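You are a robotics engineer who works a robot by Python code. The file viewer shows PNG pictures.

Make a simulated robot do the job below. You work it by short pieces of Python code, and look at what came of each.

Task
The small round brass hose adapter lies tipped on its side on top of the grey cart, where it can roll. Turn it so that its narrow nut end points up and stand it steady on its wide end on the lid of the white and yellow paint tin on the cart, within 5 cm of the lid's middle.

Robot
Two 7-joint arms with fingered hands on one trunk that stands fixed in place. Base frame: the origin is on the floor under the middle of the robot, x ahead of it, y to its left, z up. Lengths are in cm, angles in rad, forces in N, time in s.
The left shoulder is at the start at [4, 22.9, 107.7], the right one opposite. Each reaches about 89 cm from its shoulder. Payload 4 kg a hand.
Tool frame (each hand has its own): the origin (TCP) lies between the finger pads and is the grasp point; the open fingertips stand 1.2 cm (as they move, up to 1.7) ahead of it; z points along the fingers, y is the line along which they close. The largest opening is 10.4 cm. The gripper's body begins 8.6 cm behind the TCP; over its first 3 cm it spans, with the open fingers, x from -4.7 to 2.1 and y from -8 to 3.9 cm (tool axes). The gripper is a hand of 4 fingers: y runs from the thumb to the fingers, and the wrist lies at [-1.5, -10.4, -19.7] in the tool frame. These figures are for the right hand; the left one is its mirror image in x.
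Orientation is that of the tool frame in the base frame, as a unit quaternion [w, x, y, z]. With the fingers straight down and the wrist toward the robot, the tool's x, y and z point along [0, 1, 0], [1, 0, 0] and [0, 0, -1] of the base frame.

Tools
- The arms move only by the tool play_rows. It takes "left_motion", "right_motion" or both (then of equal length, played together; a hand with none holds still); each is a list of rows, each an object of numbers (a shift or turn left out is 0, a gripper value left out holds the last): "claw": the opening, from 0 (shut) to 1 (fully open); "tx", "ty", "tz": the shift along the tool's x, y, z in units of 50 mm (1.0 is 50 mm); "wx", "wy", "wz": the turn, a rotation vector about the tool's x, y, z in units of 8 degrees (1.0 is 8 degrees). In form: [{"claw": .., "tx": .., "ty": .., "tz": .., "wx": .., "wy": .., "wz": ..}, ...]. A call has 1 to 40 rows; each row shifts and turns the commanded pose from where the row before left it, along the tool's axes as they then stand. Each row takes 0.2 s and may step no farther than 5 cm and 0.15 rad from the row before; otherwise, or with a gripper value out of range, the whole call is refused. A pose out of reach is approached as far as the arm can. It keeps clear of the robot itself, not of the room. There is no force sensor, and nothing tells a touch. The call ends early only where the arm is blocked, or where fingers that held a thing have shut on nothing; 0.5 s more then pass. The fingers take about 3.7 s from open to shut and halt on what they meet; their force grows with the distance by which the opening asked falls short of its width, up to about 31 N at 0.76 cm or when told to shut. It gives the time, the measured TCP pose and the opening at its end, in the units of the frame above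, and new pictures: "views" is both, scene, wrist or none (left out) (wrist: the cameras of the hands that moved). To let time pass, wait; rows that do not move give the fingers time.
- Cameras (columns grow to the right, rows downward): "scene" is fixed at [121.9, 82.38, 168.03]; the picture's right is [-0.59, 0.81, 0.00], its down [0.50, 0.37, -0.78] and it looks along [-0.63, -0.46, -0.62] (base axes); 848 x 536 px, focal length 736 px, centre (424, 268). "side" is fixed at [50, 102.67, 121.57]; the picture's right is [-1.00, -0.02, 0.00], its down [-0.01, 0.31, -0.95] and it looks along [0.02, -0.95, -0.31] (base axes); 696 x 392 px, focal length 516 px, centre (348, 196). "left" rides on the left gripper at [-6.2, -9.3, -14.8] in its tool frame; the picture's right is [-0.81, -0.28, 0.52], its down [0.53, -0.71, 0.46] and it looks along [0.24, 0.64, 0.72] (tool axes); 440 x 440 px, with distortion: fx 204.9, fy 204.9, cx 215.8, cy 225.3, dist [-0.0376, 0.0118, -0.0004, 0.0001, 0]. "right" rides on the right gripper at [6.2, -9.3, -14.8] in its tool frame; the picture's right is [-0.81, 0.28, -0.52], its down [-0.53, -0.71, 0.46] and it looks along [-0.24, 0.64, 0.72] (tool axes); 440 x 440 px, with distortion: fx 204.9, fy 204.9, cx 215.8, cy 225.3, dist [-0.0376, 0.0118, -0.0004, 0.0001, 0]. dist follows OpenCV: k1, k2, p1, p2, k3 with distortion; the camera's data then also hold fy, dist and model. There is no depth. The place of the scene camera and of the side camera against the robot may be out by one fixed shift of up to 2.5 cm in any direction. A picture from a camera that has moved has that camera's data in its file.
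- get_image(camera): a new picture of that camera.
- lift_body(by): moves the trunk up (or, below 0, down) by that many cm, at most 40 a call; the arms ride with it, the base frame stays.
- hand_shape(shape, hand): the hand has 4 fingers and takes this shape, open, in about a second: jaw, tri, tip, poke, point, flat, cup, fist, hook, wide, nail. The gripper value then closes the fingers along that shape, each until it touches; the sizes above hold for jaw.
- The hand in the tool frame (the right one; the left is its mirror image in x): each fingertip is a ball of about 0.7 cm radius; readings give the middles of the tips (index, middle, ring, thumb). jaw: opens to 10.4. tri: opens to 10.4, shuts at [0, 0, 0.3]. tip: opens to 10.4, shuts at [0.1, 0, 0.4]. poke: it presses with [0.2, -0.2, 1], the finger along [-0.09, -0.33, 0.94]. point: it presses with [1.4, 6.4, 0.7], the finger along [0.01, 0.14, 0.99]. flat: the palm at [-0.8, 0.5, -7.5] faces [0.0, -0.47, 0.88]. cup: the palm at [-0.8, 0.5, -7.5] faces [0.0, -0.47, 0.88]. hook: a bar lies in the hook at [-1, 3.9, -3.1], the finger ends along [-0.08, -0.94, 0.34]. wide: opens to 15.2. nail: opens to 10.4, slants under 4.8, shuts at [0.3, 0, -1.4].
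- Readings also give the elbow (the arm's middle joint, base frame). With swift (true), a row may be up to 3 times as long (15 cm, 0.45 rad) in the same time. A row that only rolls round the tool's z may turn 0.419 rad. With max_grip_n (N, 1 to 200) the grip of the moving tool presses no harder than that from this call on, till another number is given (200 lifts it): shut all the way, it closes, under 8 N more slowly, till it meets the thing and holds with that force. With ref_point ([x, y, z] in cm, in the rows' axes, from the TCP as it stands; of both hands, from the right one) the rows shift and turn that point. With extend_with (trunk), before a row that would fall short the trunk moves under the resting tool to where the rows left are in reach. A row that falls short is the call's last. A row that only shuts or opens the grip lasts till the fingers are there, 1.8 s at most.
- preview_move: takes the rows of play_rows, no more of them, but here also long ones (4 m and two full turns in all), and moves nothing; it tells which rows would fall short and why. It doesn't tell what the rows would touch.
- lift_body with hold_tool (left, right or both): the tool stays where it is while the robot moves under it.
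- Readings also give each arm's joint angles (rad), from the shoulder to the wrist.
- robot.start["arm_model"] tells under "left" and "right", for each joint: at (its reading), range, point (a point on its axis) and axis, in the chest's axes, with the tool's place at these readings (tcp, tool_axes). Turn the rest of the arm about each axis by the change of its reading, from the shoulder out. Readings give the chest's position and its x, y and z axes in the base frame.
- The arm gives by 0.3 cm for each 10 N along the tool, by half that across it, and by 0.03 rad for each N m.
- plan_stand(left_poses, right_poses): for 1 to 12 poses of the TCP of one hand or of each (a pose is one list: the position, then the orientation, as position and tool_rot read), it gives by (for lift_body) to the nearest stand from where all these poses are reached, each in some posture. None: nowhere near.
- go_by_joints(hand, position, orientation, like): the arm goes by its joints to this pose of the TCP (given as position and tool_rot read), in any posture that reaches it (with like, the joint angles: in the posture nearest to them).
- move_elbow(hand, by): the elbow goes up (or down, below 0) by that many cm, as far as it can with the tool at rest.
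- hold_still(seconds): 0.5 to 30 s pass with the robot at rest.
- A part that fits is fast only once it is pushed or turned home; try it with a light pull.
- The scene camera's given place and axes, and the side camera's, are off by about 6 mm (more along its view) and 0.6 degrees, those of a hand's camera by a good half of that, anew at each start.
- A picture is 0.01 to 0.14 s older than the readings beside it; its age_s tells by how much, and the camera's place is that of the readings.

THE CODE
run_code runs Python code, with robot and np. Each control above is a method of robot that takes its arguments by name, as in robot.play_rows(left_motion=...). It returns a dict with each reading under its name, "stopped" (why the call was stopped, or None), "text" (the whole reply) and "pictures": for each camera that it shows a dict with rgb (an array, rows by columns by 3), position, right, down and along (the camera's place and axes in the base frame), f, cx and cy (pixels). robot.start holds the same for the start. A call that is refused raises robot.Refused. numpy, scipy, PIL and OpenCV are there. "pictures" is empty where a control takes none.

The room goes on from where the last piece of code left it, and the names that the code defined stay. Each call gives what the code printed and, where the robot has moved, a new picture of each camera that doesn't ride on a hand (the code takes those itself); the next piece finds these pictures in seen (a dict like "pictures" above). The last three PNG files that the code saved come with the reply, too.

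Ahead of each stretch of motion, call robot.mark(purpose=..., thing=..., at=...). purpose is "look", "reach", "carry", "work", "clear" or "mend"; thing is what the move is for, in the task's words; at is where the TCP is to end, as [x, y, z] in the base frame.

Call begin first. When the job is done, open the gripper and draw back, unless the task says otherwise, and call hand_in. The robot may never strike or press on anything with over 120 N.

Request:
begin()

```text
The code runs in /workdir/runs/start0.
clock: 0.0
left_position: [39.25, 48.81, 109.68]
left_tool_rot: [-0.001, 0.707, 0.708, 0.001]
left_width: 10.35
left_shape: jaw
left_fingertips: [[-0.58, 5.81, 0.29], [1.13, 5.91, 0.39], [2.75, 5.98, -0.03], [0.03, -5.92, 0.24]]
left_joint angles: [0.019, 1.485, 0.794, 1.953, 1.562, -1.738, 0.326]
left_elbow: [6.2, 57.31, 106.87]
right_position: [54.78, 5.41, 115.68]
right_tool_rot: [0.0, 0.707, 0.707, -0.001]
right_width: 10.38
right_shape: jaw
right_fingertips: [[0.64, 5.83, 0.32], [-1.08, 5.92, 0.32], [-2.87, 5.86, -0.09], [-0.02, -5.96, 0.19]]
right_joint angles: [2.162, 0.145, -1.511, 1.377, -1.646, 1.607, -1.915]
right_elbow: [32.75, -25.08, 127.08]
trunk travel left (down, up): [-28.2, 22.5]
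chest position: [1.45, 0.06, 107.61]
chest axes: [[0.9999, -0.0001, -0.0134], [0.0001, 1.0, 0.0], [0.0134, 0.0, 0.9999]]
at 0 s; pictures: scene, side
```

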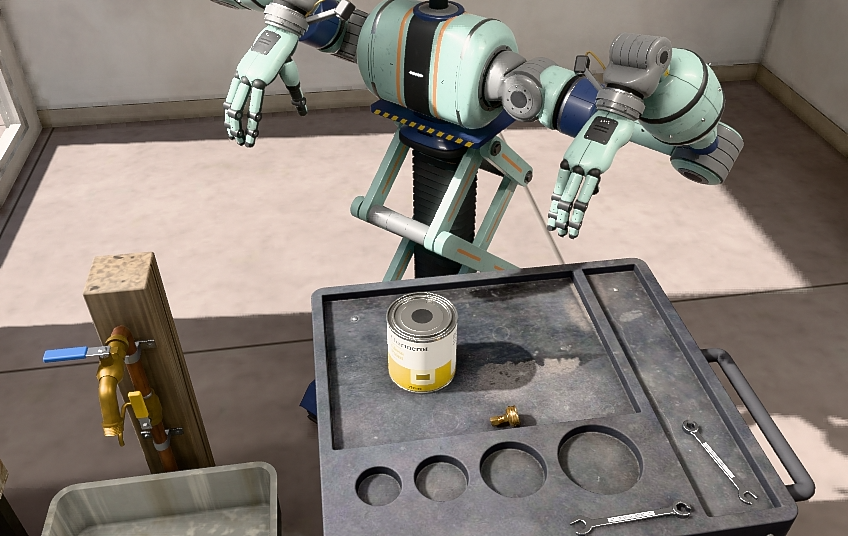

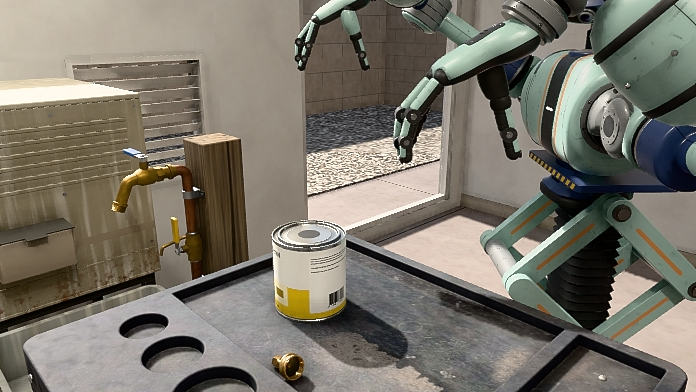

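```python
from PIL import Image
import cv2, json
print(robot.start.keys())
print(robot.start["arm_model"])
P={}
for c in ["scene","side","left","right"]:
    r=robot.get_image(camera=c)
    P[c]=r["pictures"][c]
    print(c,{k:v for k,v in P[c].items() if k!="rgb"})
    Image.fromarray(P[c]["rgb"]).save(f"{c}0.png")
def crop(p,x0,y0,x1,y1,s,name):
    im=Image.fromarray(p["rgb"]).crop((x0,y0,x1,y1)).resize(((x1-x0)*s,(y1-y0)*s),Image.BICUBIC); im.save(name)
crop(P["scene"],470,390,540,440,14,"a.png")
crop(P["side"],255,340,325,392,14,"b.png")
Image.fromarray(P["left"]["rgb"]).resize((880,880),Image.BICUBIC).save("c.png")
```

```text
dict_keys(['stopped', 'text', 'clock', 'left_position', 'left_tool_rot', 'left_width', 'left_shape', 'left_fingertips', 'left_joint angles', 'left_elbow', 'right_position', 'right_tool_rot', 'right_width', 'right_shape', 'right_fingertips', 'right_joint angles', 'right_elbow', 'trunk travel left (down, up)', 'chest position', 'chest axes', 'pictures', 'arm_model'])
{'left': {'at': [0.01972, 1.48562, 0.79395, 1.95267, 1.5619, -1.73887, 0.32568], 'range': [[-1.15192, 2.96706], [-0.40143, 2.56563], [-2.56563, 2.56563], [0.03491, 2.51327], [-2.86234, 2.86234], [-2.00713, 2.00713], [-3.00197, 3.00197]], 'point': [[2.55, 15.79, 0.07], [2.55, 22.88, 0.07], [2.58, 33.18, -0.81], [4.71, 57.4, -0.63], [11.82, 57.1, 7.15], [25.28, 50.34, 22.43], [28.7, 50.35, 18.13]], 'axis': [[0.0, -1.0, 0.0], [0.9995, 0.0, 0.0331], [-0.0028, -0.9964, 0.085], [0.7359, -0.0597, -0.6745], [-0.6273, 0.315, -0.7122], [-0.2483, -0.9477, -0.2004], [-0.6228, -0.0022, 0.7824]], 'slides': [False, False, False, False, False, False, False], 'tcp': [36.24, 48.89, 2.99], 'tool_axes': [[-0.0021, 1.0, 0.0011], [0.9996, 0.0021, 0.0266], [0.0265, 0.0012, -0.9996]]}, 'right': {'at': [2.16246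, 0.14539, -1.5118, 1.37689, -1.64585, 1.60692, -1.91393], 'range': [[-1.15192, 2.96706], [-0.40143, 2.56563], [-2.56563, 2.56563], [0.03491, 2.51327], [-2.86234, 2.86234], [-2.00713, 2.00713], [-3.00197, 3.00197]], 'point': [[2.55, -15.8, 0.07], [2.55, -22.9, 0.07], [10.96, -24.39, 5.89], [30.85, -24.88, 19.86], [35.65, -16.39, 23.85], [40.81, 3.8, 28.93], [44.24, 3.8, 24.63]], 'axis': [[0.0, -1.0, 0.0], [0.5689, 0.0, -0.8224], [0.8137, -0.1449, 0.5629], [-0.5749, -0.0584, 0.8161], [0.2405, 0.9413, 0.2368], [-0.7367, 0.3359, -0.5869], [0.6229, -0.0007, -0.7823]], 'slides': [False, False, False, False, False, False, False], 'tcp': [51.78, 5.29, 9.49], 'tool_axes': [[0.0, 1.0, -0.0009], [0.9996, 0.0, 0.0266], [0.0266, -0.0009, -0.9996]]}}
scene {'position': array([121.9 ,  82.38, 168.03]), 'right': array([-0.5886,  0.8084,  0.    ]), 'down': array([ 0.5021,  0.3655, -0.7838]), 'along': array([-0.6336, -0.4613, -0.621 ]), 'f': 736.3, 'cx': 424.0, 'cy': 268.0, 'age_s': 0.073}
side {'position': array([ 50.  , 102.67, 121.57]), 'right': array([-0.9998, -0.0189,  0.    ]), 'down': array([-0.0059,  0.3109, -0.9504]), 'along': array([ 0.0179, -0.9503, -0.3109]), 'f': 515.8, 'cx': 348.0, 'cy': 196.0, 'age_s': 0.095}
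left {'position': array([ 29.99,  42.64, 124.63]), 'right': array([-0.2743, -0.8099, -0.5185]), 'down': array([-0.7141,  0.5326, -0.4543]), 'along': array([ 0.6441,  0.2456, -0.7244]), 'f': 204.9, 'cx': 215.8, 'cy': 225.3, 'fy': 204.9, 'dist': array([-0.0376,  0.0118, -0.0004,  0.0001,  0.    ]), 'model': 'radial', 'age_s': 0.023}
right {'position': array([ 45.66,  11.7 , 130.52]), 'right': array([ 0.2758, -0.8099,  0.5177]), 'down': array([-0.7133, -0.5335, -0.4546]), 'along': array([ 0.6444, -0.244 , -0.7248]), 'f': 204.9, 'cx': 215.8, 'cy': 225.3, 'fy': 204.9, 'dist': array([-0.0376,  0.0118, -0.0004,  0.0001,  0.    ]), 'model': 'radial', 'age_s': 0.027}
at 0 s; pictures: a.png, b.png, c.png
```

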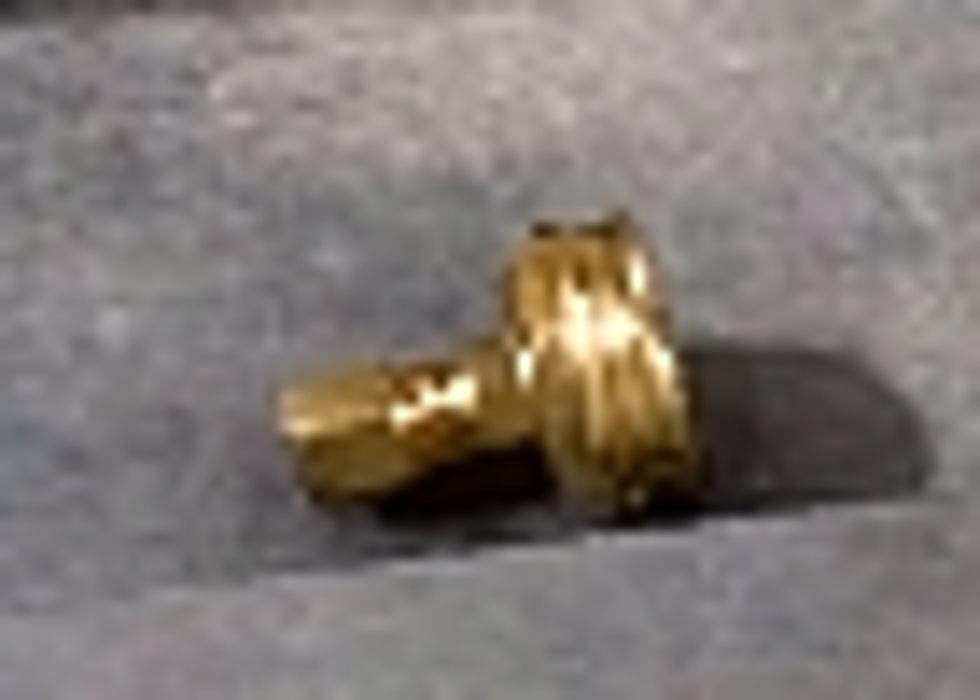

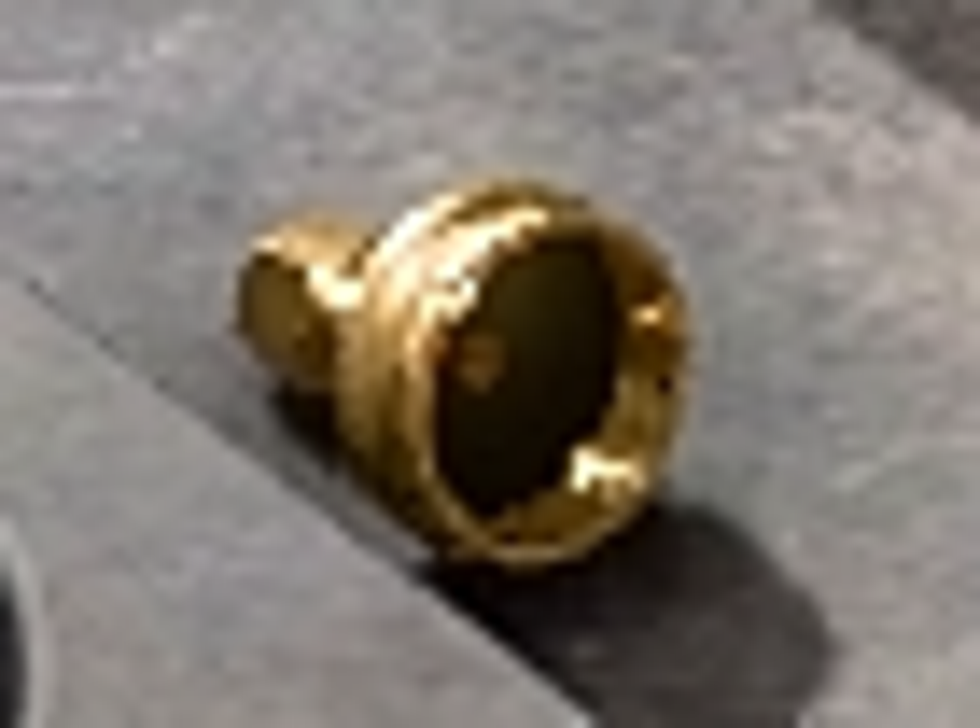

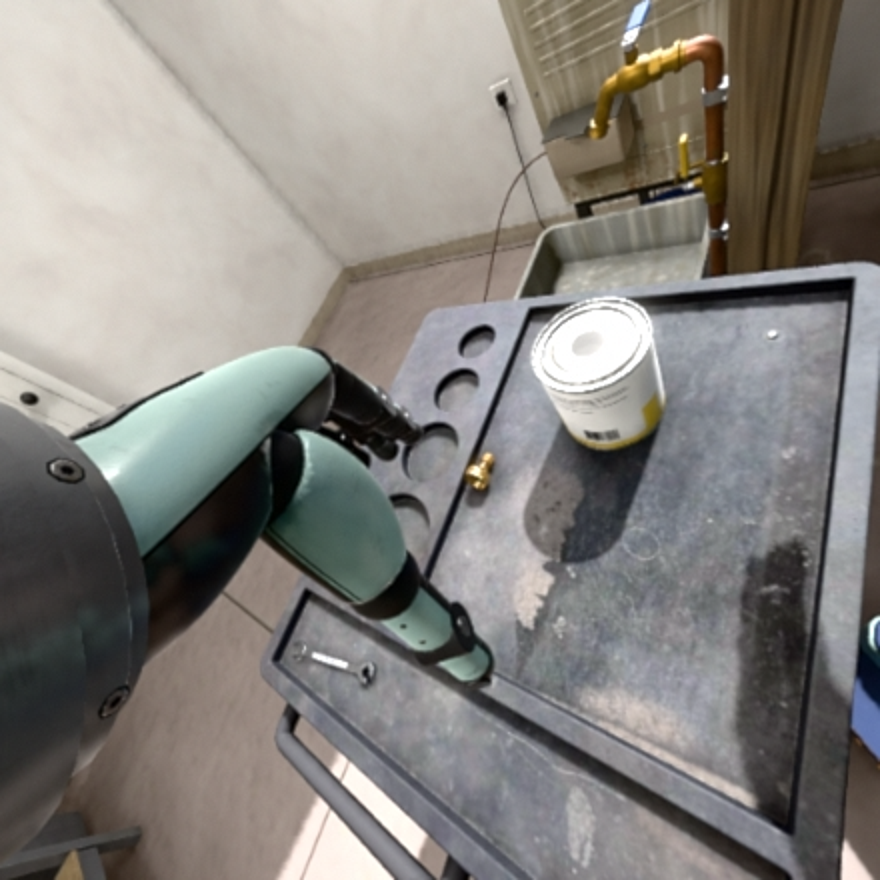

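```python
crop(P["left"],220,215,260,255,22,"a.png")
Image.fromarray(P["right"]["rgb"]).resize((880,880),Image.BICUBIC).save("b.png")
crop(P["scene"],300,240,830,536,3,"c.png")
```

```text
at 0 s; pictures: a.png, b.png, c.png
```

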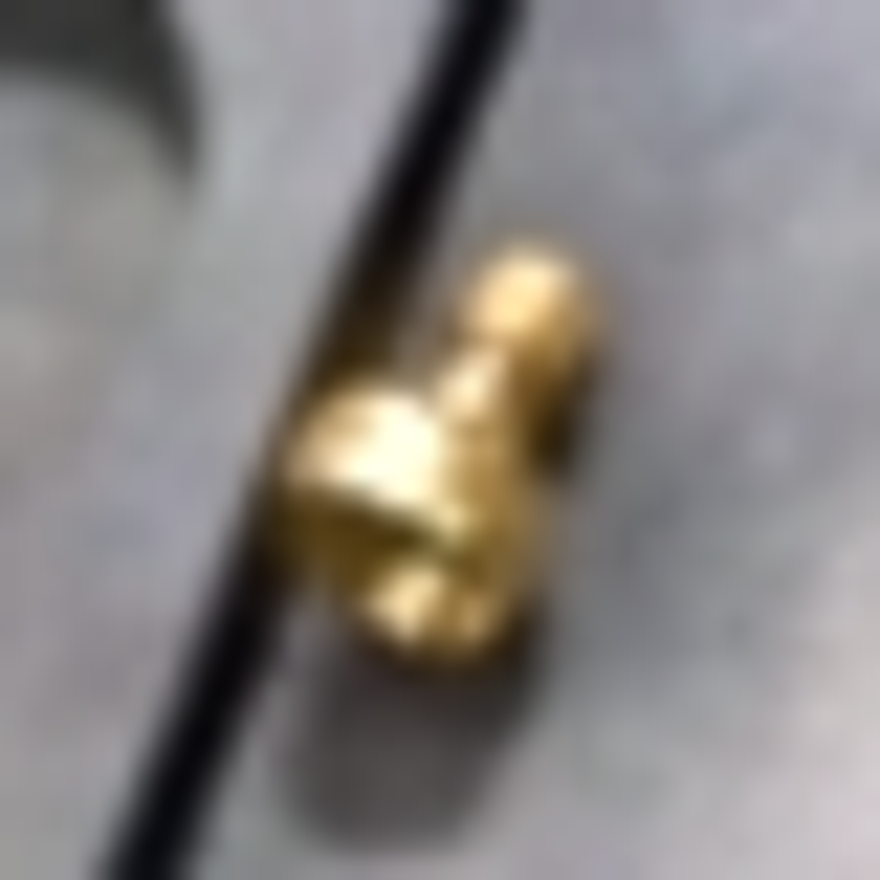

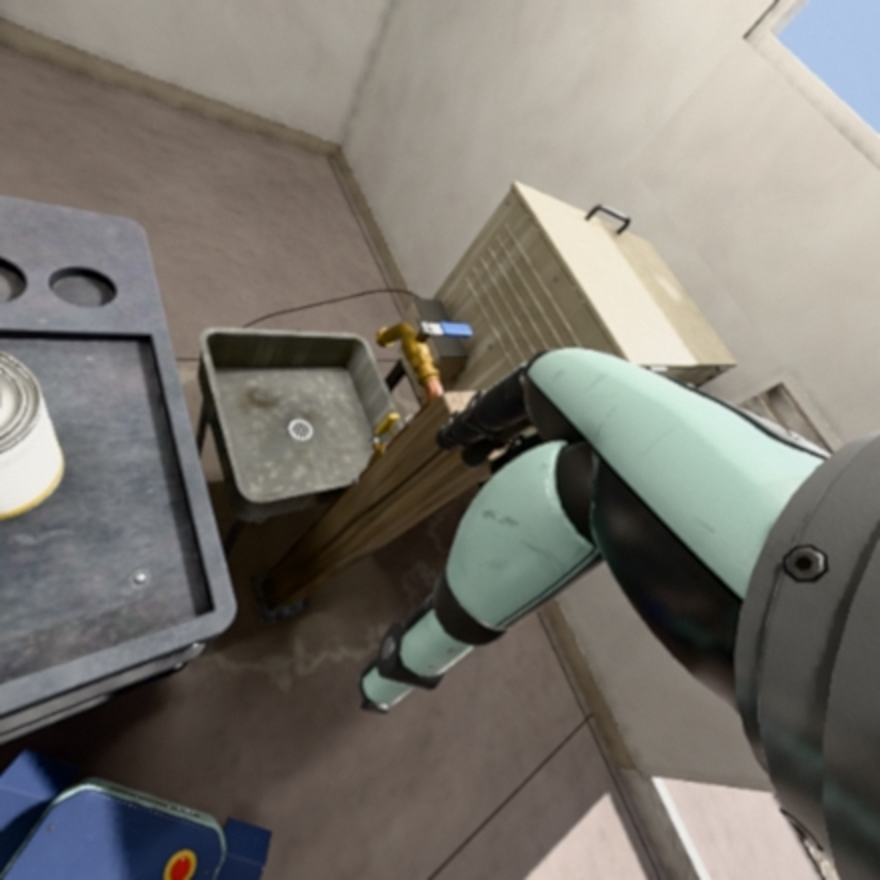

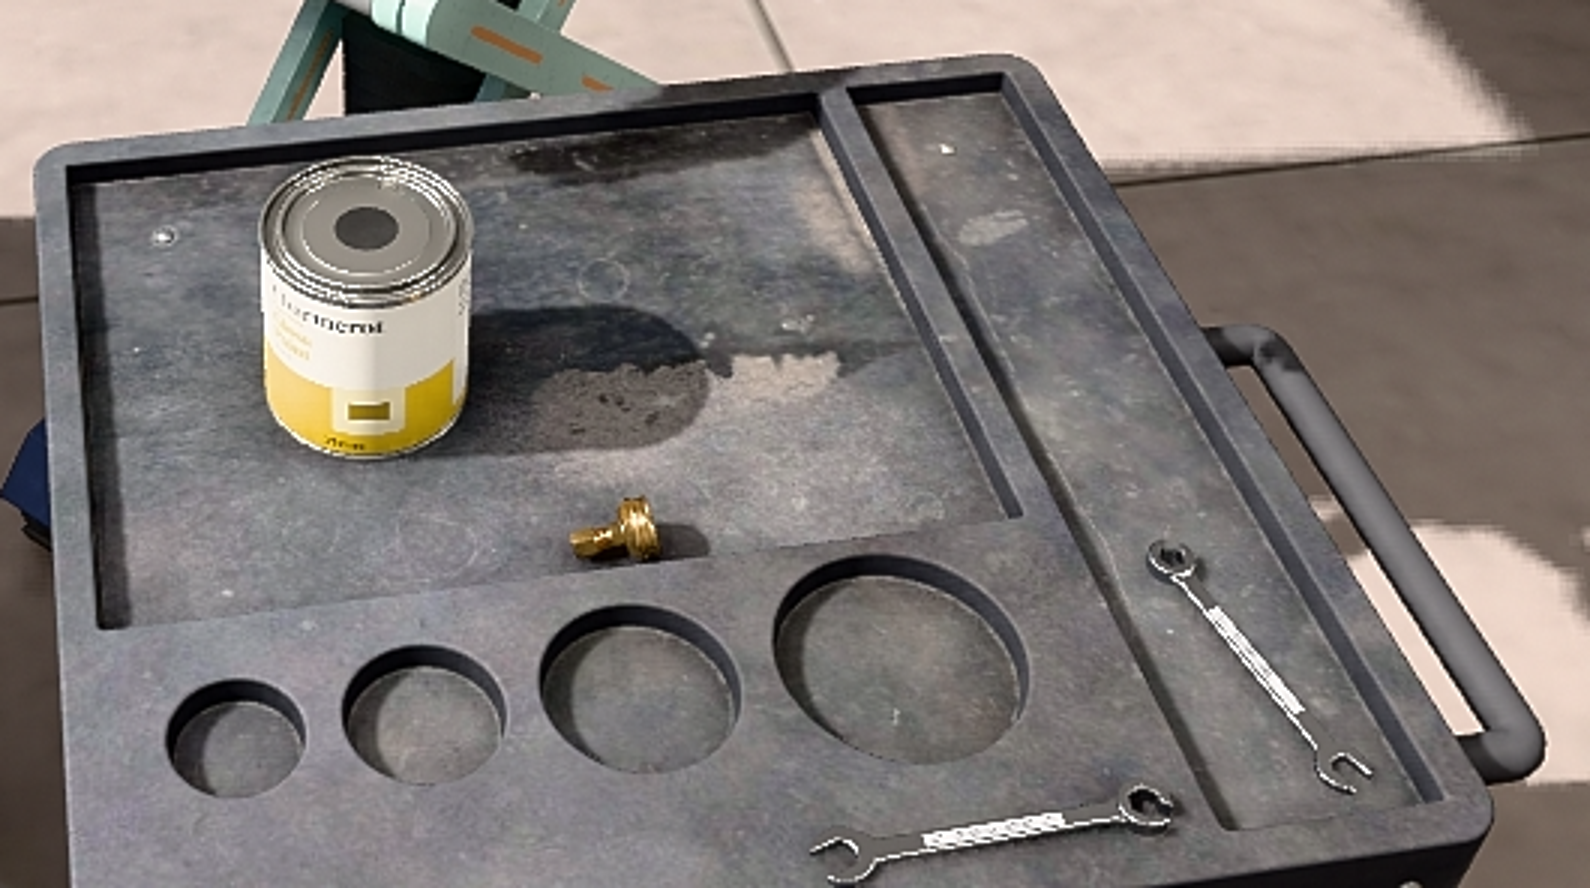

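```python
crop(P["side"],100,200,696,392,3,"a.png")
crop(P["left"],180,120,440,440,4,"b.png")
crop(P["right"],0,90,130,380,4,"c.png")
```

```text
at 0 s; pictures: a.png, b.png, c.png
```

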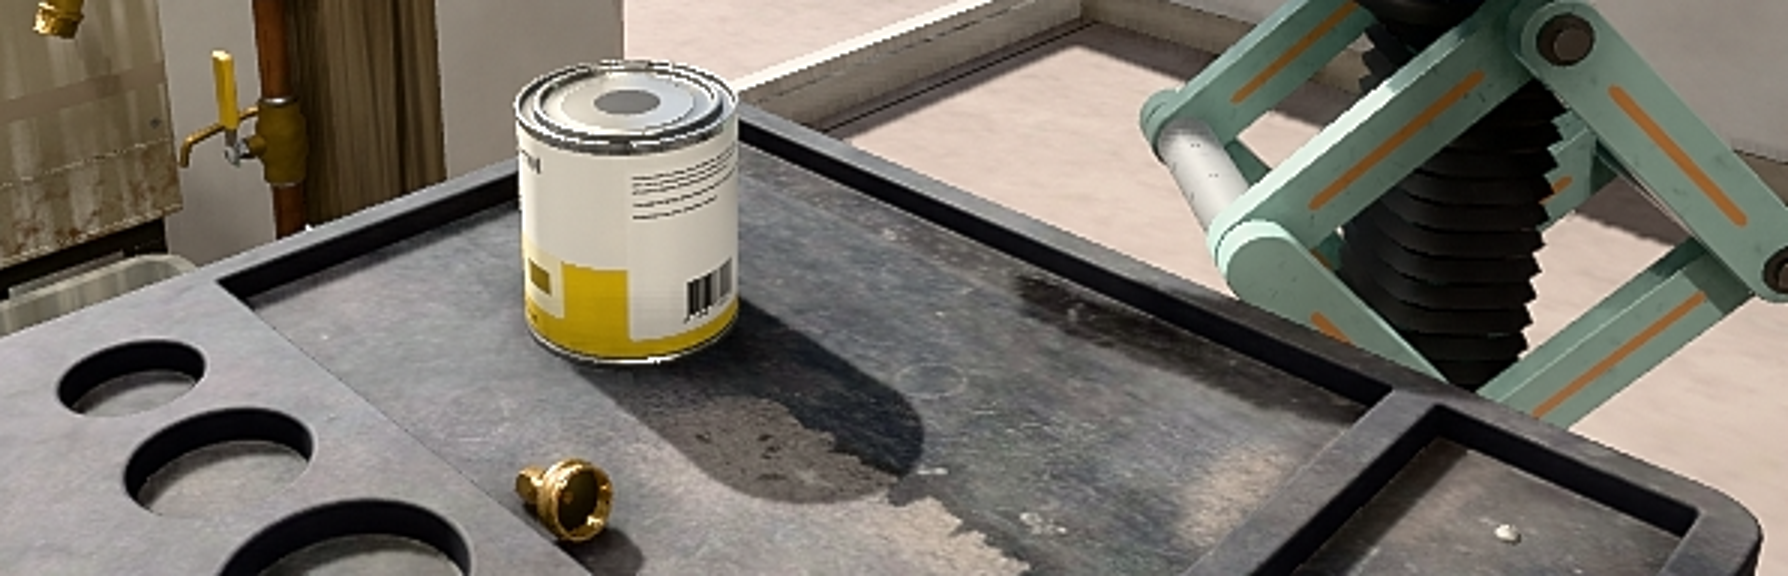

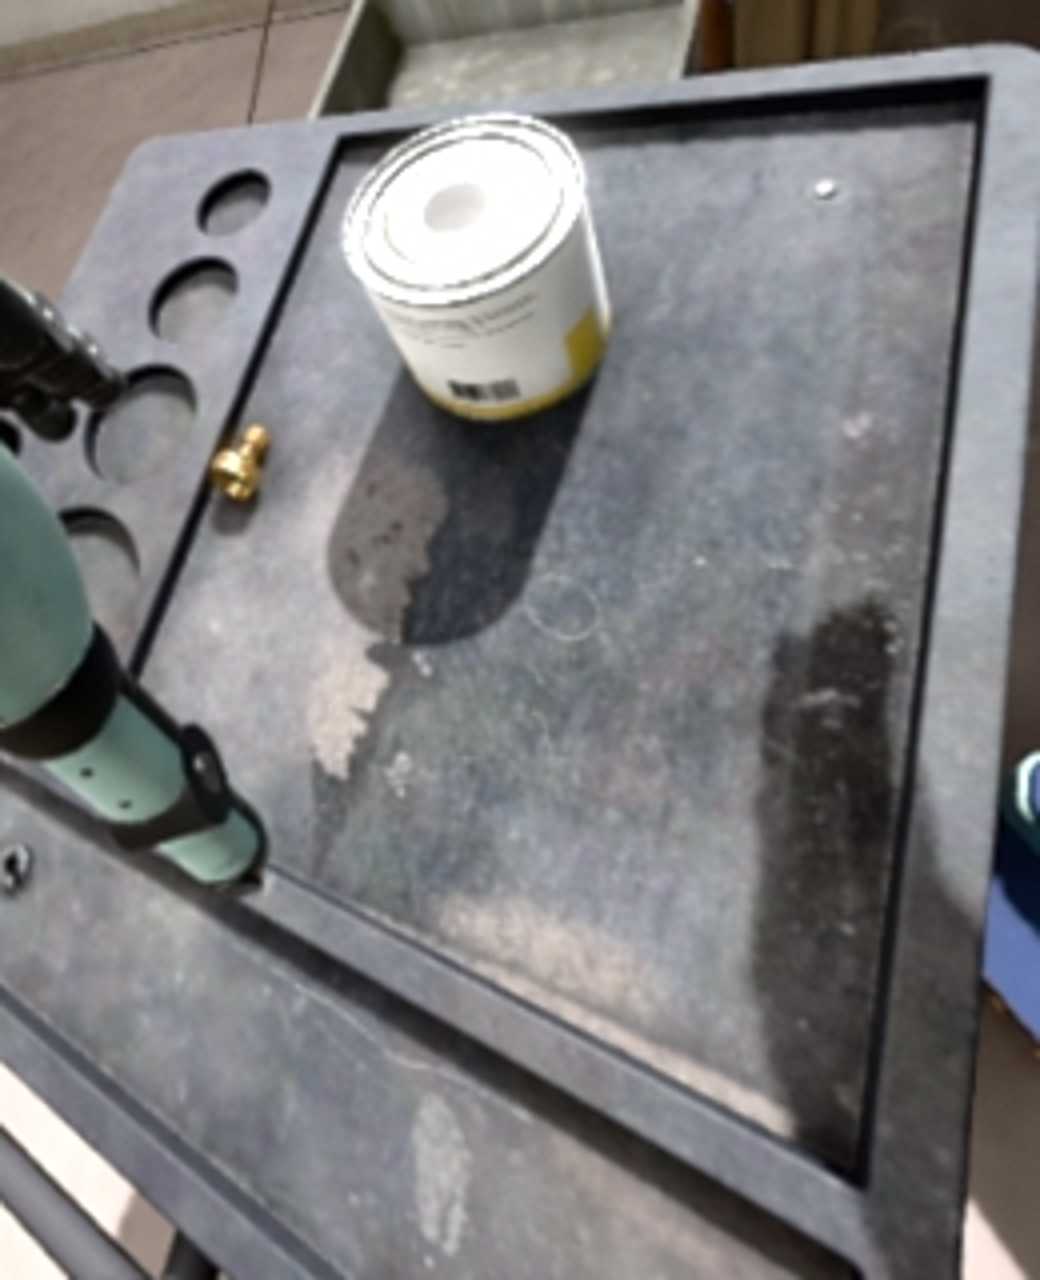

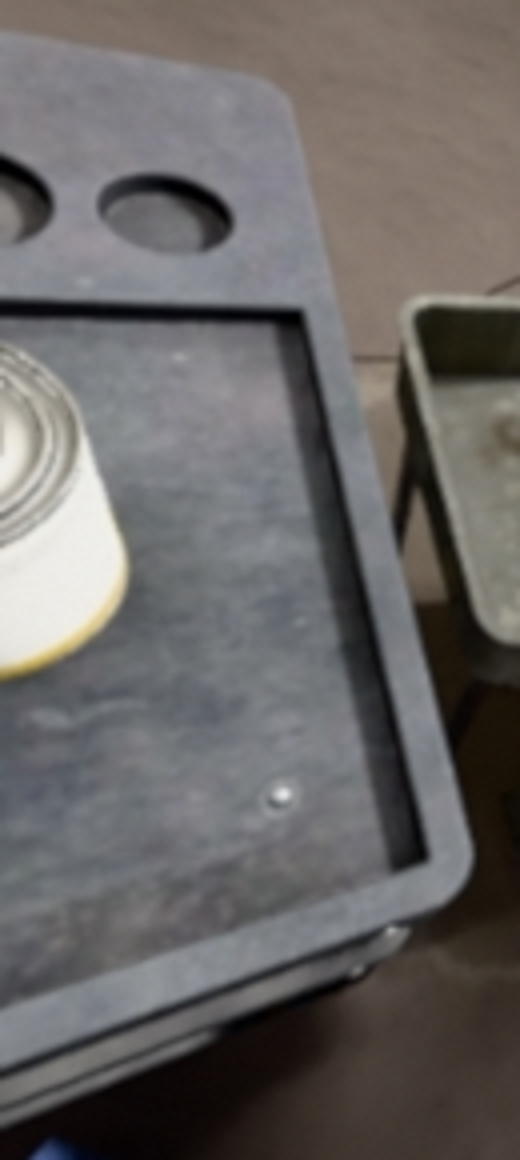

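```python
from scipy.spatial.transform import Rotation as Rot
from scipy.optimize import least_squares
np.set_printoptions(precision=3,suppress=True,linewidth=150)
def camR(p): return np.array([p["right"],p["down"],p["along"]]).T
def proj(p,X,dt=np.zeros(3),dr=np.zeros(3)):
    R=camR(p)@Rot.from_rotvec(dr).as_matrix()
    X=np.atleast_2d(X)
    c=(X-(p["position"]+dt))@R
    x=c[:,0]/c[:,2]; y=c[:,1]/c[:,2]
    if "dist" in p:
        k1,k2,p1,p2,k3=p["dist"]; r2=x*x+y*y; d=1+k1*r2+k2*r2*r2
        x,y=x*d+2*p1*x*y+p2*(r2+2*x*x), y*d+p1*(r2+2*y*y)+2*p2*x*y
    return np.stack([p["f"]*x+p["cx"],p["f"]*y+p["cy"]],1)
S=lambda u,v:(u/3+300,v/3+240); D=lambda u,v:(u/3+100,v/3+200); L=lambda u,v:(u/4+180,v/4+120); Rr=lambda u,v:(u/4,v/4+90)
obs={"A":dict(scene=S(100,630),side=D(215,281),left=L(338,136),right=Rr(304,309)),
"B":dict(scene=S(66,166),left=L(990,74),right=Rr(429,860)),
"C":dict(scene=S(820,92),side=D(1395,388),left=L(865,1190)),
"riv1":dict(scene=S(163,236),left=L(825,188),right=Rr(280,796)),
"riv2":dict(scene=S(946,149),side=D(1507,533)),
"lid":dict(scene=S(367,228),side=D(627,101),left=L(454,207)),
"cup1":dict(scene=S(236,738),side=D(131,377),left=L(235,203),right=Rr(166,213)),
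"cup2":dict(scene=S(425,715),side=D(219,460),left=L(193,299)),
"ring":dict(scene=S(603,277),side=D(930,380),left=L(563,607)),
"spot":dict(scene=S(706,339),side=D(932,471),left=L(422,661)),
"spot2":dict(scene=S(797,322),side=D(1043,522),left=L(400,773)),
"E":dict(scene=S(848,88),side=D(1437,403)),
"F":dict(scene=S(1004,72),side=D(1698,510)),
"nut":dict(scene=(470+345/14,390+435/14),side=(255+305/14,340+295/14),left=(220+535/22,215+315/22)),
"wide":dict(scene=(470+605/14,390+370/14),side=(255+515/14,340+370/14),left=(220+410/22,215+525/22)),
}
cams=["scene","side","left","right"]
names=list(obs)
def res(x):
    cp=x[:24].reshape(4,6); sh=x[24:27]; X=x[27:].reshape(-1,3); r=[]
    for i,n in enumerate(names):
        for c,uv in obs[n].items():
            k=cams.index(c)
            r+=list((proj(P[c],X[i],cp[k,:3]+(sh if k<2 else 0),cp[k,3:])[0]-uv)/0.5)
    for k in range(4):
        r+=list(cp[k,:3]/(0.5 if k<2 else 0.25))+list(cp[k,3:]/(0.007 if k<2 else 0.004))
    r+=list(sh/1.2)
    return np.array(r)
x0=np.r_[np.zeros(27),np.tile([55,40,80],len(names))]
s=least_squares(res,x0)
print(s.cost,s.x[:24].reshape(4,6),s.x[24:27])
cov=np.linalg.inv(s.jac.T@s.jac); sd=np.sqrt(np.diag(cov))
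for i,n in enumerate(names): print(n,s.x[27+3*i:30+3*i],sd[27+3*i:30+3*i])
print(s.fun)
crop(P["side"],380,60,540,180,7,"a.png")
crop(P["scene"],530,150,630,250,9,"b.png")
crop(P["side"],280,0,390,90,9,"c.png")
```

```text
13.902763281023315 [[-0.099 -0.072  0.021 -0.006 -0.002 -0.002]
 [ 0.128  0.149  0.071  0.007  0.003 -0.005]
 [-0.249 -0.137  0.044 -0.001  0.001  0.001]
 [ 0.242  0.118 -0.067  0.001  0.002  0.002]] [0.164 0.446 0.528]
A [77.709 34.61  84.573] [0.346 0.246 0.382]
B [54.251 11.079 84.69 ] [0.246 0.254 0.403]
C [22.429 43.174 84.768] [0.253 0.236 0.442]
riv1 [54.345 18.492 83.247] [0.245 0.234 0.401]
riv2 [20.86  51.074 83.197] [0.285 0.286 0.472]
lid [56.921 34.807 94.574] [0.254 0.222 0.331]
cup1 [78.448 43.38  84.515] [0.353 0.264 0.376]
cup2 [72.471 49.386 84.456] [0.332 0.277 0.376]
ring [42.514 40.482 83.206] [0.224 0.234 0.409]
spot [43.204 47.454 83.163] [0.229 0.254 0.406]
spot2 [39.115 50.82  83.2  ] [0.226 0.265 0.411]
E [21.176 44.527 84.899] [0.282 0.272 0.454]
F [13.831 51.396 84.651] [0.334 0.293 0.483]
nut [59.639 49.802 83.927] [0.279 0.27  0.383]
wide [57.627 51.765 84.569] [0.273 0.276 0.38 ]
[-0.469  0.147 -0.003 -0.117  0.392 -0.022 -0.867 -0.068 -0.366 -0.242 -0.364  0.08  -0.138  0.387 -1.372 -0.078  0.27  -0.003 -0.596  0.498  0.251
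  0.11   0.783  0.254  0.078 -0.868  0.067 -0.496 -0.194  0.269  0.325  0.288 -0.002 -0.102  0.258 -0.319  0.182 -0.322  0.036  0.125 -1.106  0.414
  0.804  0.286 -0.48  -0.653 -0.214  0.433 -0.579  0.487  0.229  1.223  0.989 -0.579  0.076 -0.861  0.643  0.377 -0.522 -0.419  0.673  0.419  0.96
 -0.091 -0.467 -0.026  0.795 -0.219  0.001 -0.006 -0.003  0.004  0.004 -0.018 -0.007  0.01  -0.474  0.658  0.712 -0.273 -0.845  0.008  0.47  -0.794
 -0.472  0.538  0.625 -0.658 -0.198 -0.143  0.041 -0.878 -0.348 -0.255  0.255  0.298  0.142  0.964  0.414 -0.696 -0.995 -0.549  0.177 -0.245  0.371
  0.187  0.967  0.471 -0.268  0.208  0.384  0.526  0.137  0.372  0.44 ]
at 0 s; pictures: a.png, b.png, c.png
```

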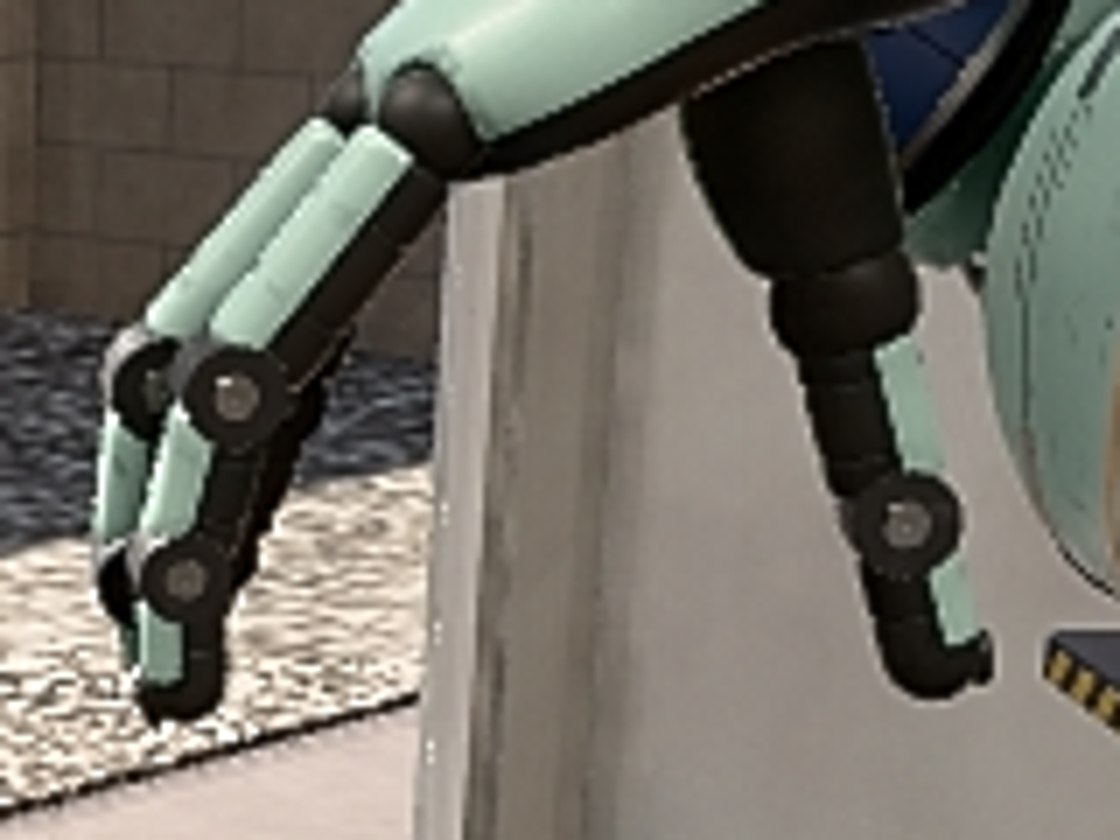

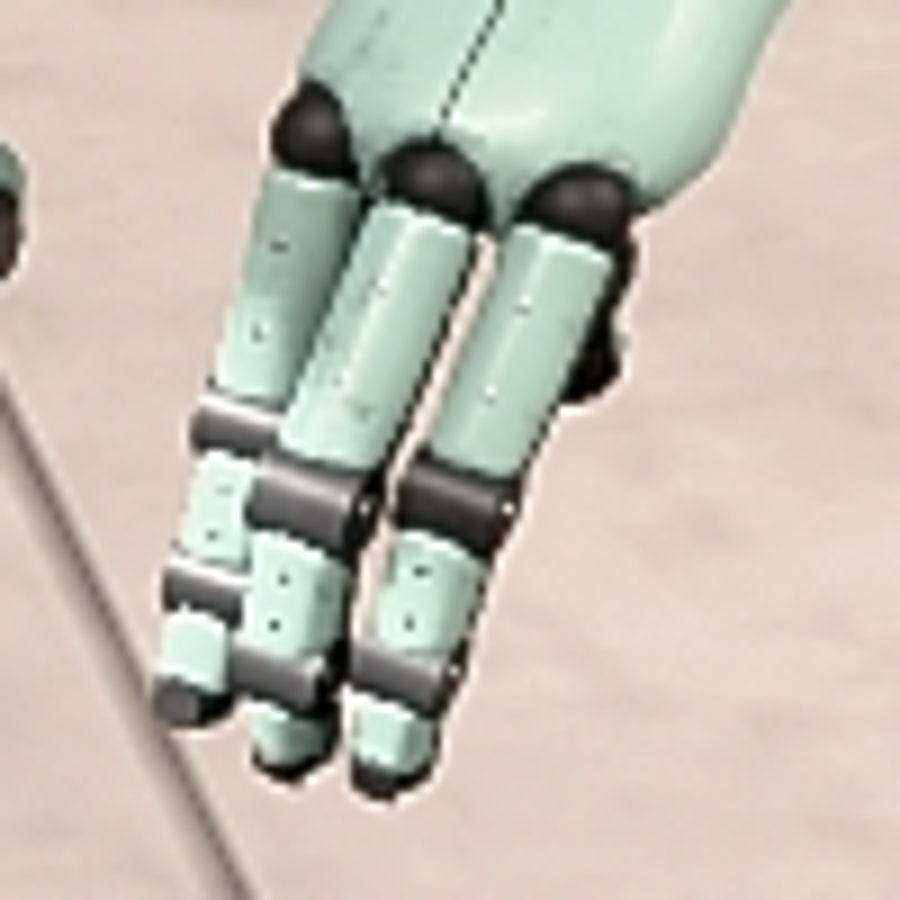

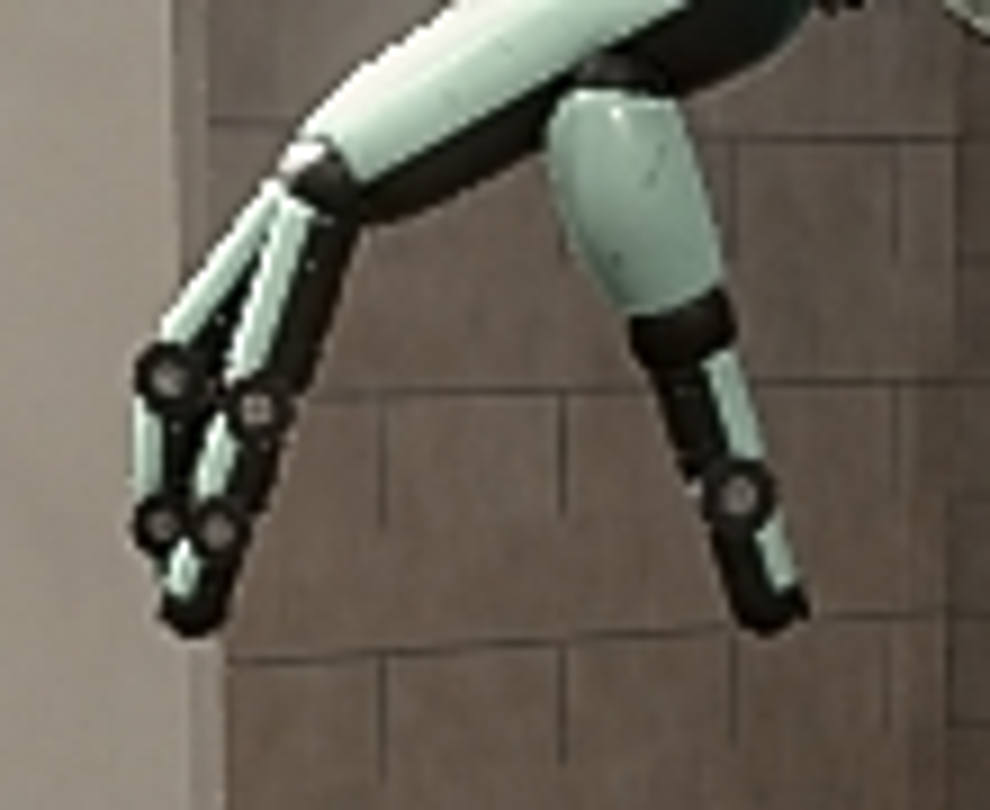

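```python
def q2R(q): return Rot.from_quat([q[1],q[2],q[3],q[0]]).as_matrix()
def R2q(R):
    q=Rot.from_matrix(R).as_quat(); return [float(q[3]),float(q[0]),float(q[1]),float(q[2])]
st=robot.start
def tips(st,h): return np.array(st[h+"_position"])+np.array(st[h+"_fingertips"])@q2R(st[h+"_tool_rot"]).T
tl,tr=tips(st,"left"),tips(st,"right")
known=[("side",tl[3],(380+925/7,60+655/7)),("side",tl[2],(380+182/7,60+680/7)),
("scene",tl[0],(530+193/9,150+692/9)),("scene",tl[1],(530+293/9,150+742/9)),("scene",tl[2],(530+392/9,150+760/9)),
("side",tr[3],(280+765/9,602/9)),("side",tr[0],(280+193/9,605/9))]
def res2(x):
    cp=x[:24].reshape(4,6); sh=x[24:27]; X=x[27:].reshape(-1,3); r=list(res(x))
    for c,Xk,uv in known:
        k=cams.index(c); r+=list((proj(P[c],Xk,cp[k,:3]+sh,cp[k,3:])[0]-uv)/1.0)
    for grp in (["A","B","C","cup1","cup2","E","F"],["ring","spot","spot2"]):
        z=np.array([X[names.index(n),2] for n in grp]); r+=list((z-z.mean())/0.06)
    return np.array(r)
s2=least_squares(res2,s.x)
print(s2.cost,s2.x[:24].reshape(4,6),s2.x[24:27]); print(s2.fun[-24:])
sd=np.sqrt(np.diag(np.linalg.inv(s2.jac.T@s2.jac)))
W={n:s2.x[27+3*i:30+3*i] for i,n in enumerate(names)}
for i,n in enumerate(names): print(n,W[n],sd[27+3*i:30+3*i])
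def setcal(x):
    global CAL
    cp=x[:24].reshape(4,6); CAL={c:(cp[k,:3]+(x[24:27] if k<2 else 0),cp[k,3:]) for k,c in enumerate(cams)}
setcal(s2.x)
# average several frames against grain
def avg(c,n=8):
    ps=[robot.get_image(camera=c)["pictures"][c] for _ in range(n)]
    p=dict(ps[0]); p["rgb"]=np.mean([q["rgb"] for q in ps],0).round().astype(np.uint8); return p
PA={c:avg(c) for c in ["scene","side","left"]}
def circ(c,a,r,n=48):
    a=a/np.linalg.norm(a); e=np.cross(a,[0.3,0.1,1]); e/=np.linalg.norm(e); f=np.cross(a,e); t=np.linspace(0,2*np.pi,n)
    return c+r*(np.outer(np.cos(t),e)+np.outer(np.sin(t),f))
def overlay(p,cal,lines,box,sc,name,gamma=1.0):
    x0,y0,x1,y1=box
    im=np.array(Image.fromarray(p["rgb"]).crop(box).resize(((x1-x0)*sc,(y1-y0)*sc),Image.BICUBIC))
    im=(255*(im/255.)**gamma).astype(np.uint8)
    for ln in lines:
        uv=(proj(p,ln,*cal)-[x0,y0])*sc
        cv2.polylines(im,[uv.round().astype(np.int32)],False,(0,255,255),1,cv2.LINE_AA)
    Image.fromarray(im).save(name)
def model(F,a,prof=((0,1.5),(1.15,1.5),(2.9,0.68),(4.0,0.68))): return [circ(F+a*t,a,r) for t,r in prof]
a=W["nut"]-W["wide"]; a/=np.linalg.norm(a); F=W["wide"]-0.58*a; print(F,a)
def ray(p,cal,uv):
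    x=np.array([[[uv[0],uv[1]]]],float); K=np.array([[p["f"],0,p["cx"]],[0,p["f"],p["cy"]],[0,0,1]])
    n=cv2.undistortPoints(x,K,np.array(p.get("dist",np.zeros(5))))[0,0]
    d=camR(p)@Rot.from_rotvec(cal[1]).as_matrix()@np.r_[n,1]; return p["position"]+cal[0],d/np.linalg.norm(d)
def onz(p,cal,uv,z):
    o,d=ray(p,cal,uv); return o+d*(z-o[2])/d[2]
Dc=onz(P["scene"],CAL["scene"],S(1023,516),W["A"][2]); print("D",Dc)
edge=np.linspace(W["A"],Dc,40)
overlay(PA["scene"],CAL["scene"],model(F,a)+[edge],(475,395,535,440),16,"a.png")
overlay(PA["side"],CAL["side"],model(F,a)+[edge],(260,345,320,392),16,"b.png")
overlay(PA["left"],CAL["left"],model(F,a)+[edge,edge-[0,0,1.45]],(220,215,260,255),22,"c.png")
```

```text
18.28201773454374 [[ 0.017 -0.111  0.152 -0.01  -0.003 -0.002]
 [ 0.027  0.225 -0.012  0.001  0.002 -0.002]
 [-0.317 -0.136 -0.068 -0.002 -0.001  0.001]
 [ 0.269  0.057 -0.066  0.001  0.002  0.002]] [0.255 0.66  0.806]
[ 1.067  0.422 -0.662 -0.323  0.259  0.129 -0.223 -0.206 -0.442 -0.325 -0.065  0.064 -0.481  0.588  0.086  0.077  0.177 -0.09  -0.409  0.588 -0.429
 -0.04  -0.107  0.148]
A [77.956 34.683 84.236] [0.177 0.152 0.157]
B [54.38  10.982 84.236] [0.123 0.209 0.157]
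C [22.306 43.252 84.242] [0.143 0.135 0.153]
riv1 [54.47  18.457 82.816] [0.12  0.182 0.187]
riv2 [20.719 51.187 82.685] [0.188 0.18  0.193]
lid [57.022 34.847 94.249] [0.105 0.131 0.123]
cup1 [78.699 43.506 84.226] [0.181 0.137 0.156]
cup2 [72.693 49.563 84.206] [0.162 0.128 0.151]
ring [42.555 40.571 82.764] [0.097 0.131 0.158]
spot [43.25  47.591 82.76 ] [0.096 0.126 0.156]
spot2 [39.13  50.967 82.775] [0.099 0.127 0.156]
E [20.962 44.497 84.266] [0.177 0.163 0.157]
F [13.692 51.572 84.205] [0.216 0.167 0.158]
nut [59.787 49.958 83.596] [0.12  0.128 0.157]
wide [57.761 51.929 84.244] [0.114 0.127 0.153]
[57.356 52.323 84.373] [ 0.699 -0.68  -0.224]
D [45.981 66.696 84.236]
at 0 s; pictures: a.png, b.png, c.png
```

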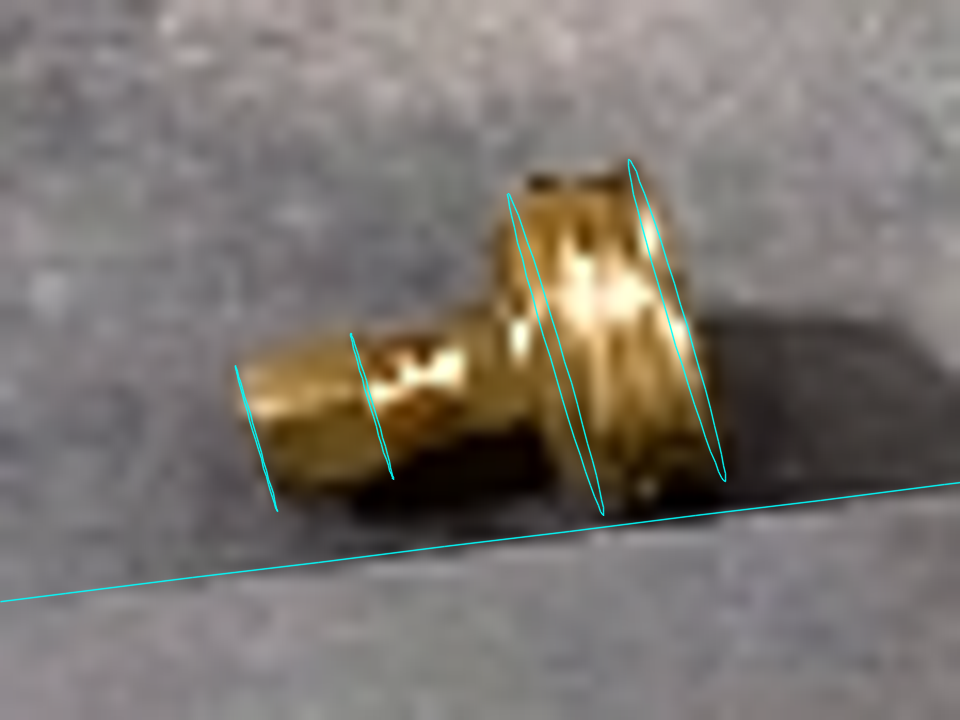

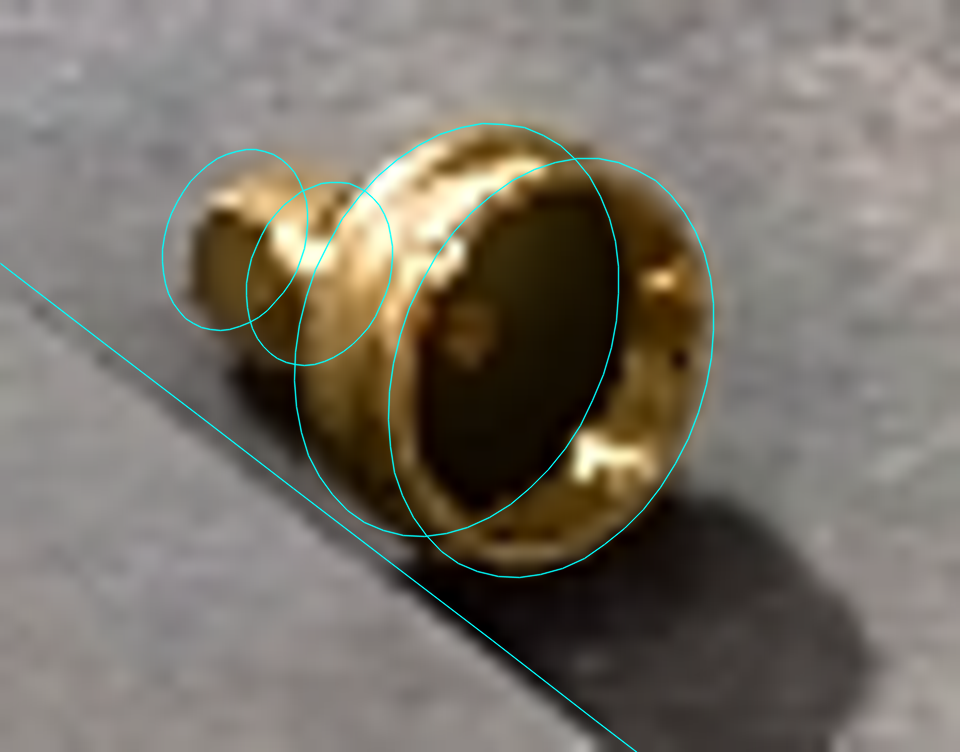

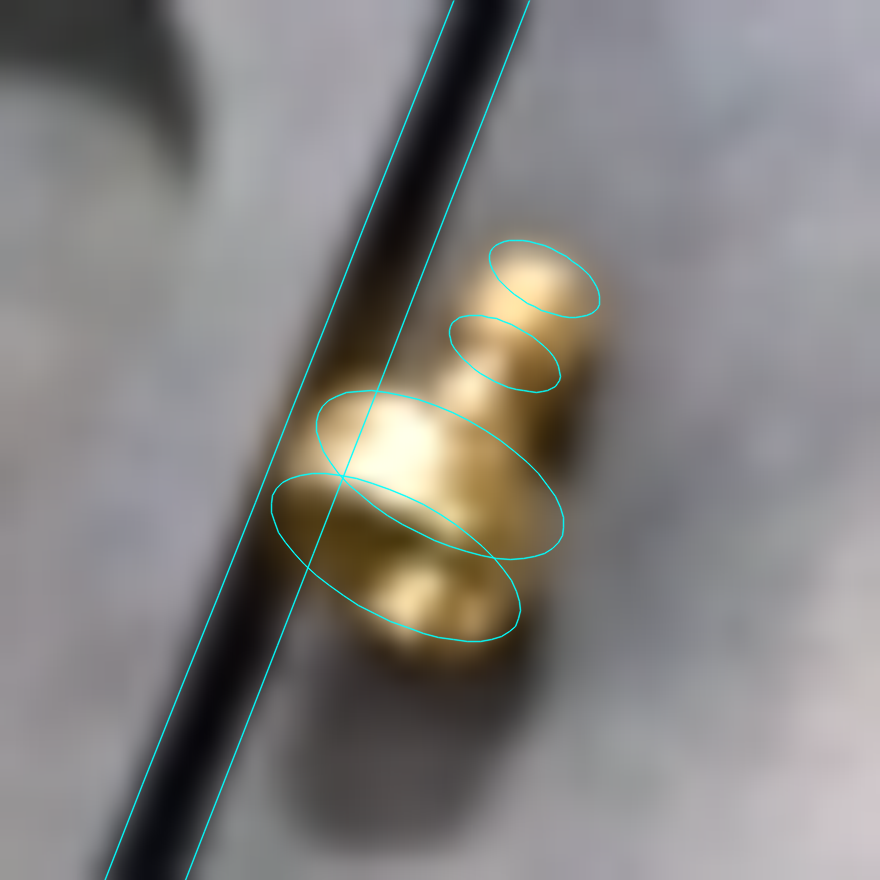

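```python
AM=robot.start["arm_model"]
def fk(q,h="left",chest=None,full=False):
    m=AM[h]; R=np.eye(3); t=np.zeros(3); pts=[]
    for i in range(7):
        p=np.array(m["point"][i]); pts.append(R@p+t)
        Ri=Rot.from_rotvec(np.array(m["axis"][i])*(q[i]-m["at"][i])).as_matrix()
        t=R@(p-Ri@p)+t; R=R@Ri
    cpos,cax=chest if chest else (np.array(st["chest position"]),np.array(st["chest axes"]))
    pos=cpos+cax.T@(R@np.array(m["tcp"])+t); Rt=cax.T@R@np.array(m["tool_axes"]).T
    if full: return pos,Rt,np.array([cpos+cax.T@p for p in pts])
    return pos,Rt
print(fk(st["left_joint angles"],full=True))
def ik(p,R,q0,h="left",chest=None):
    rg=np.array(AM[h]["range"]); q0=np.clip(q0,rg[:,0]+.031,rg[:,1]-.031)
    def f(q):
        pp,RR=fk(q,h,chest); return np.r_[pp-p,30*Rot.from_matrix(RR@R.T).as_rotvec(),0.1*(q-q0)]
    s=least_squares(f,q0,bounds=(rg[:,0]+.03,rg[:,1]-.03)); return s.x,np.linalg.norm(s.fun[:6])
U=np.array([1,-1,0])/2**.5; V=np.array([1,1,0])/2**.5; Z=np.array([0,0,1.])
tilt=np.radians(14); A0=U*np.cos(tilt)-Z*np.sin(tilt); N0=U*np.sin(tilt)+Z*np.cos(tilt)
def grasp(delta,psi,sign=1,A0=A0,V=V):
    N0=np.cross(A0,V)
    d,ps=np.radians([delta,psi]); v=V*np.cos(ps)+N0*np.sin(ps); n=N0*np.cos(ps)-V*np.sin(ps)
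    y=sign*v; z=-(n*np.cos(d)+A0*np.sin(d)); return np.array([np.cross(y,z),y,z]).T
for sign,delta,psi,pt in [(-1,0,22,"wide"),(-1,10,22,"wide"),(-1,15,22,"wide"),(-1,20,25,"wide"),(-1,0,0,"nut"),(-1,0,20,"nut"),(1,-14,15,"wide"),(1,-25,15,"wide")]:
    R=grasp(delta,psi,sign); p=W[pt]
    r=robot.plan_stand(left_poses=[list(map(float,p))+R2q(R)])
    print(sign,delta,psi,pt,r["text"],"cam",p+R@[-6.2,-9.3,-14.8],"wrist",p+R@[1.5,-10.4,-19.7])
crop(P["scene"],530,20,700,250,5,"a.png")
crop(P["scene"],210,0,380,160,6,"b.png")
crop(P["side"],380,0,696,180,4,"c.png")
```

```text
(array([ 37.747,  48.93 , 110.083]), array([[-0.002,  1.   ,  0.013],
       [ 1.   ,  0.002,  0.   ],
       [ 0.   ,  0.013, -1.   ]]), array([[  4.002,  15.85 , 107.646],
       [  4.003,  22.94 , 107.646],
       [  4.022,  33.239, 106.759],
       [  6.157,  57.459, 106.894],
       [ 13.375,  57.16 , 114.573],
       [ 27.046,  50.401, 129.665],
       [ 30.409,  50.406, 125.32 ]]))
-1 0 22 wide by: None cam [ 58.628  55.416 102.439] wrist [ 64.182  48.709 105.384]
-1 10 22 wide by: None cam [ 60.365  53.227 102.56 ] wrist [ 66.572  46.614 104.058]
-1 15 22 wide by: None cam [ 61.284  52.177 102.451] wrist [ 67.757  45.694 103.21 ]
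-1 20 25 wide by: None cam [ 61.564  50.466 102.337] wrist [ 68.18   44.082 102.365]
-1 0 0 nut by: None cam [64.641 58.256 99.456] wrist [ 71.54   52.913 102.348]
-1 0 20 nut by: None cam [ 61.056  53.889 101.676] wrist [ 66.737  47.3   104.646]
1 -14 15 wide by: 0.0 cam [52.386 38.794 96.184] wrist [ 45.596  43.024 100.712]
1 -25 15 wide by: 0.0 cam [50.276 40.841 97.089] wrist [ 43.246  45.934 100.114]
at 0 s; pictures: scene, side, a.png, b.png, c.png
```

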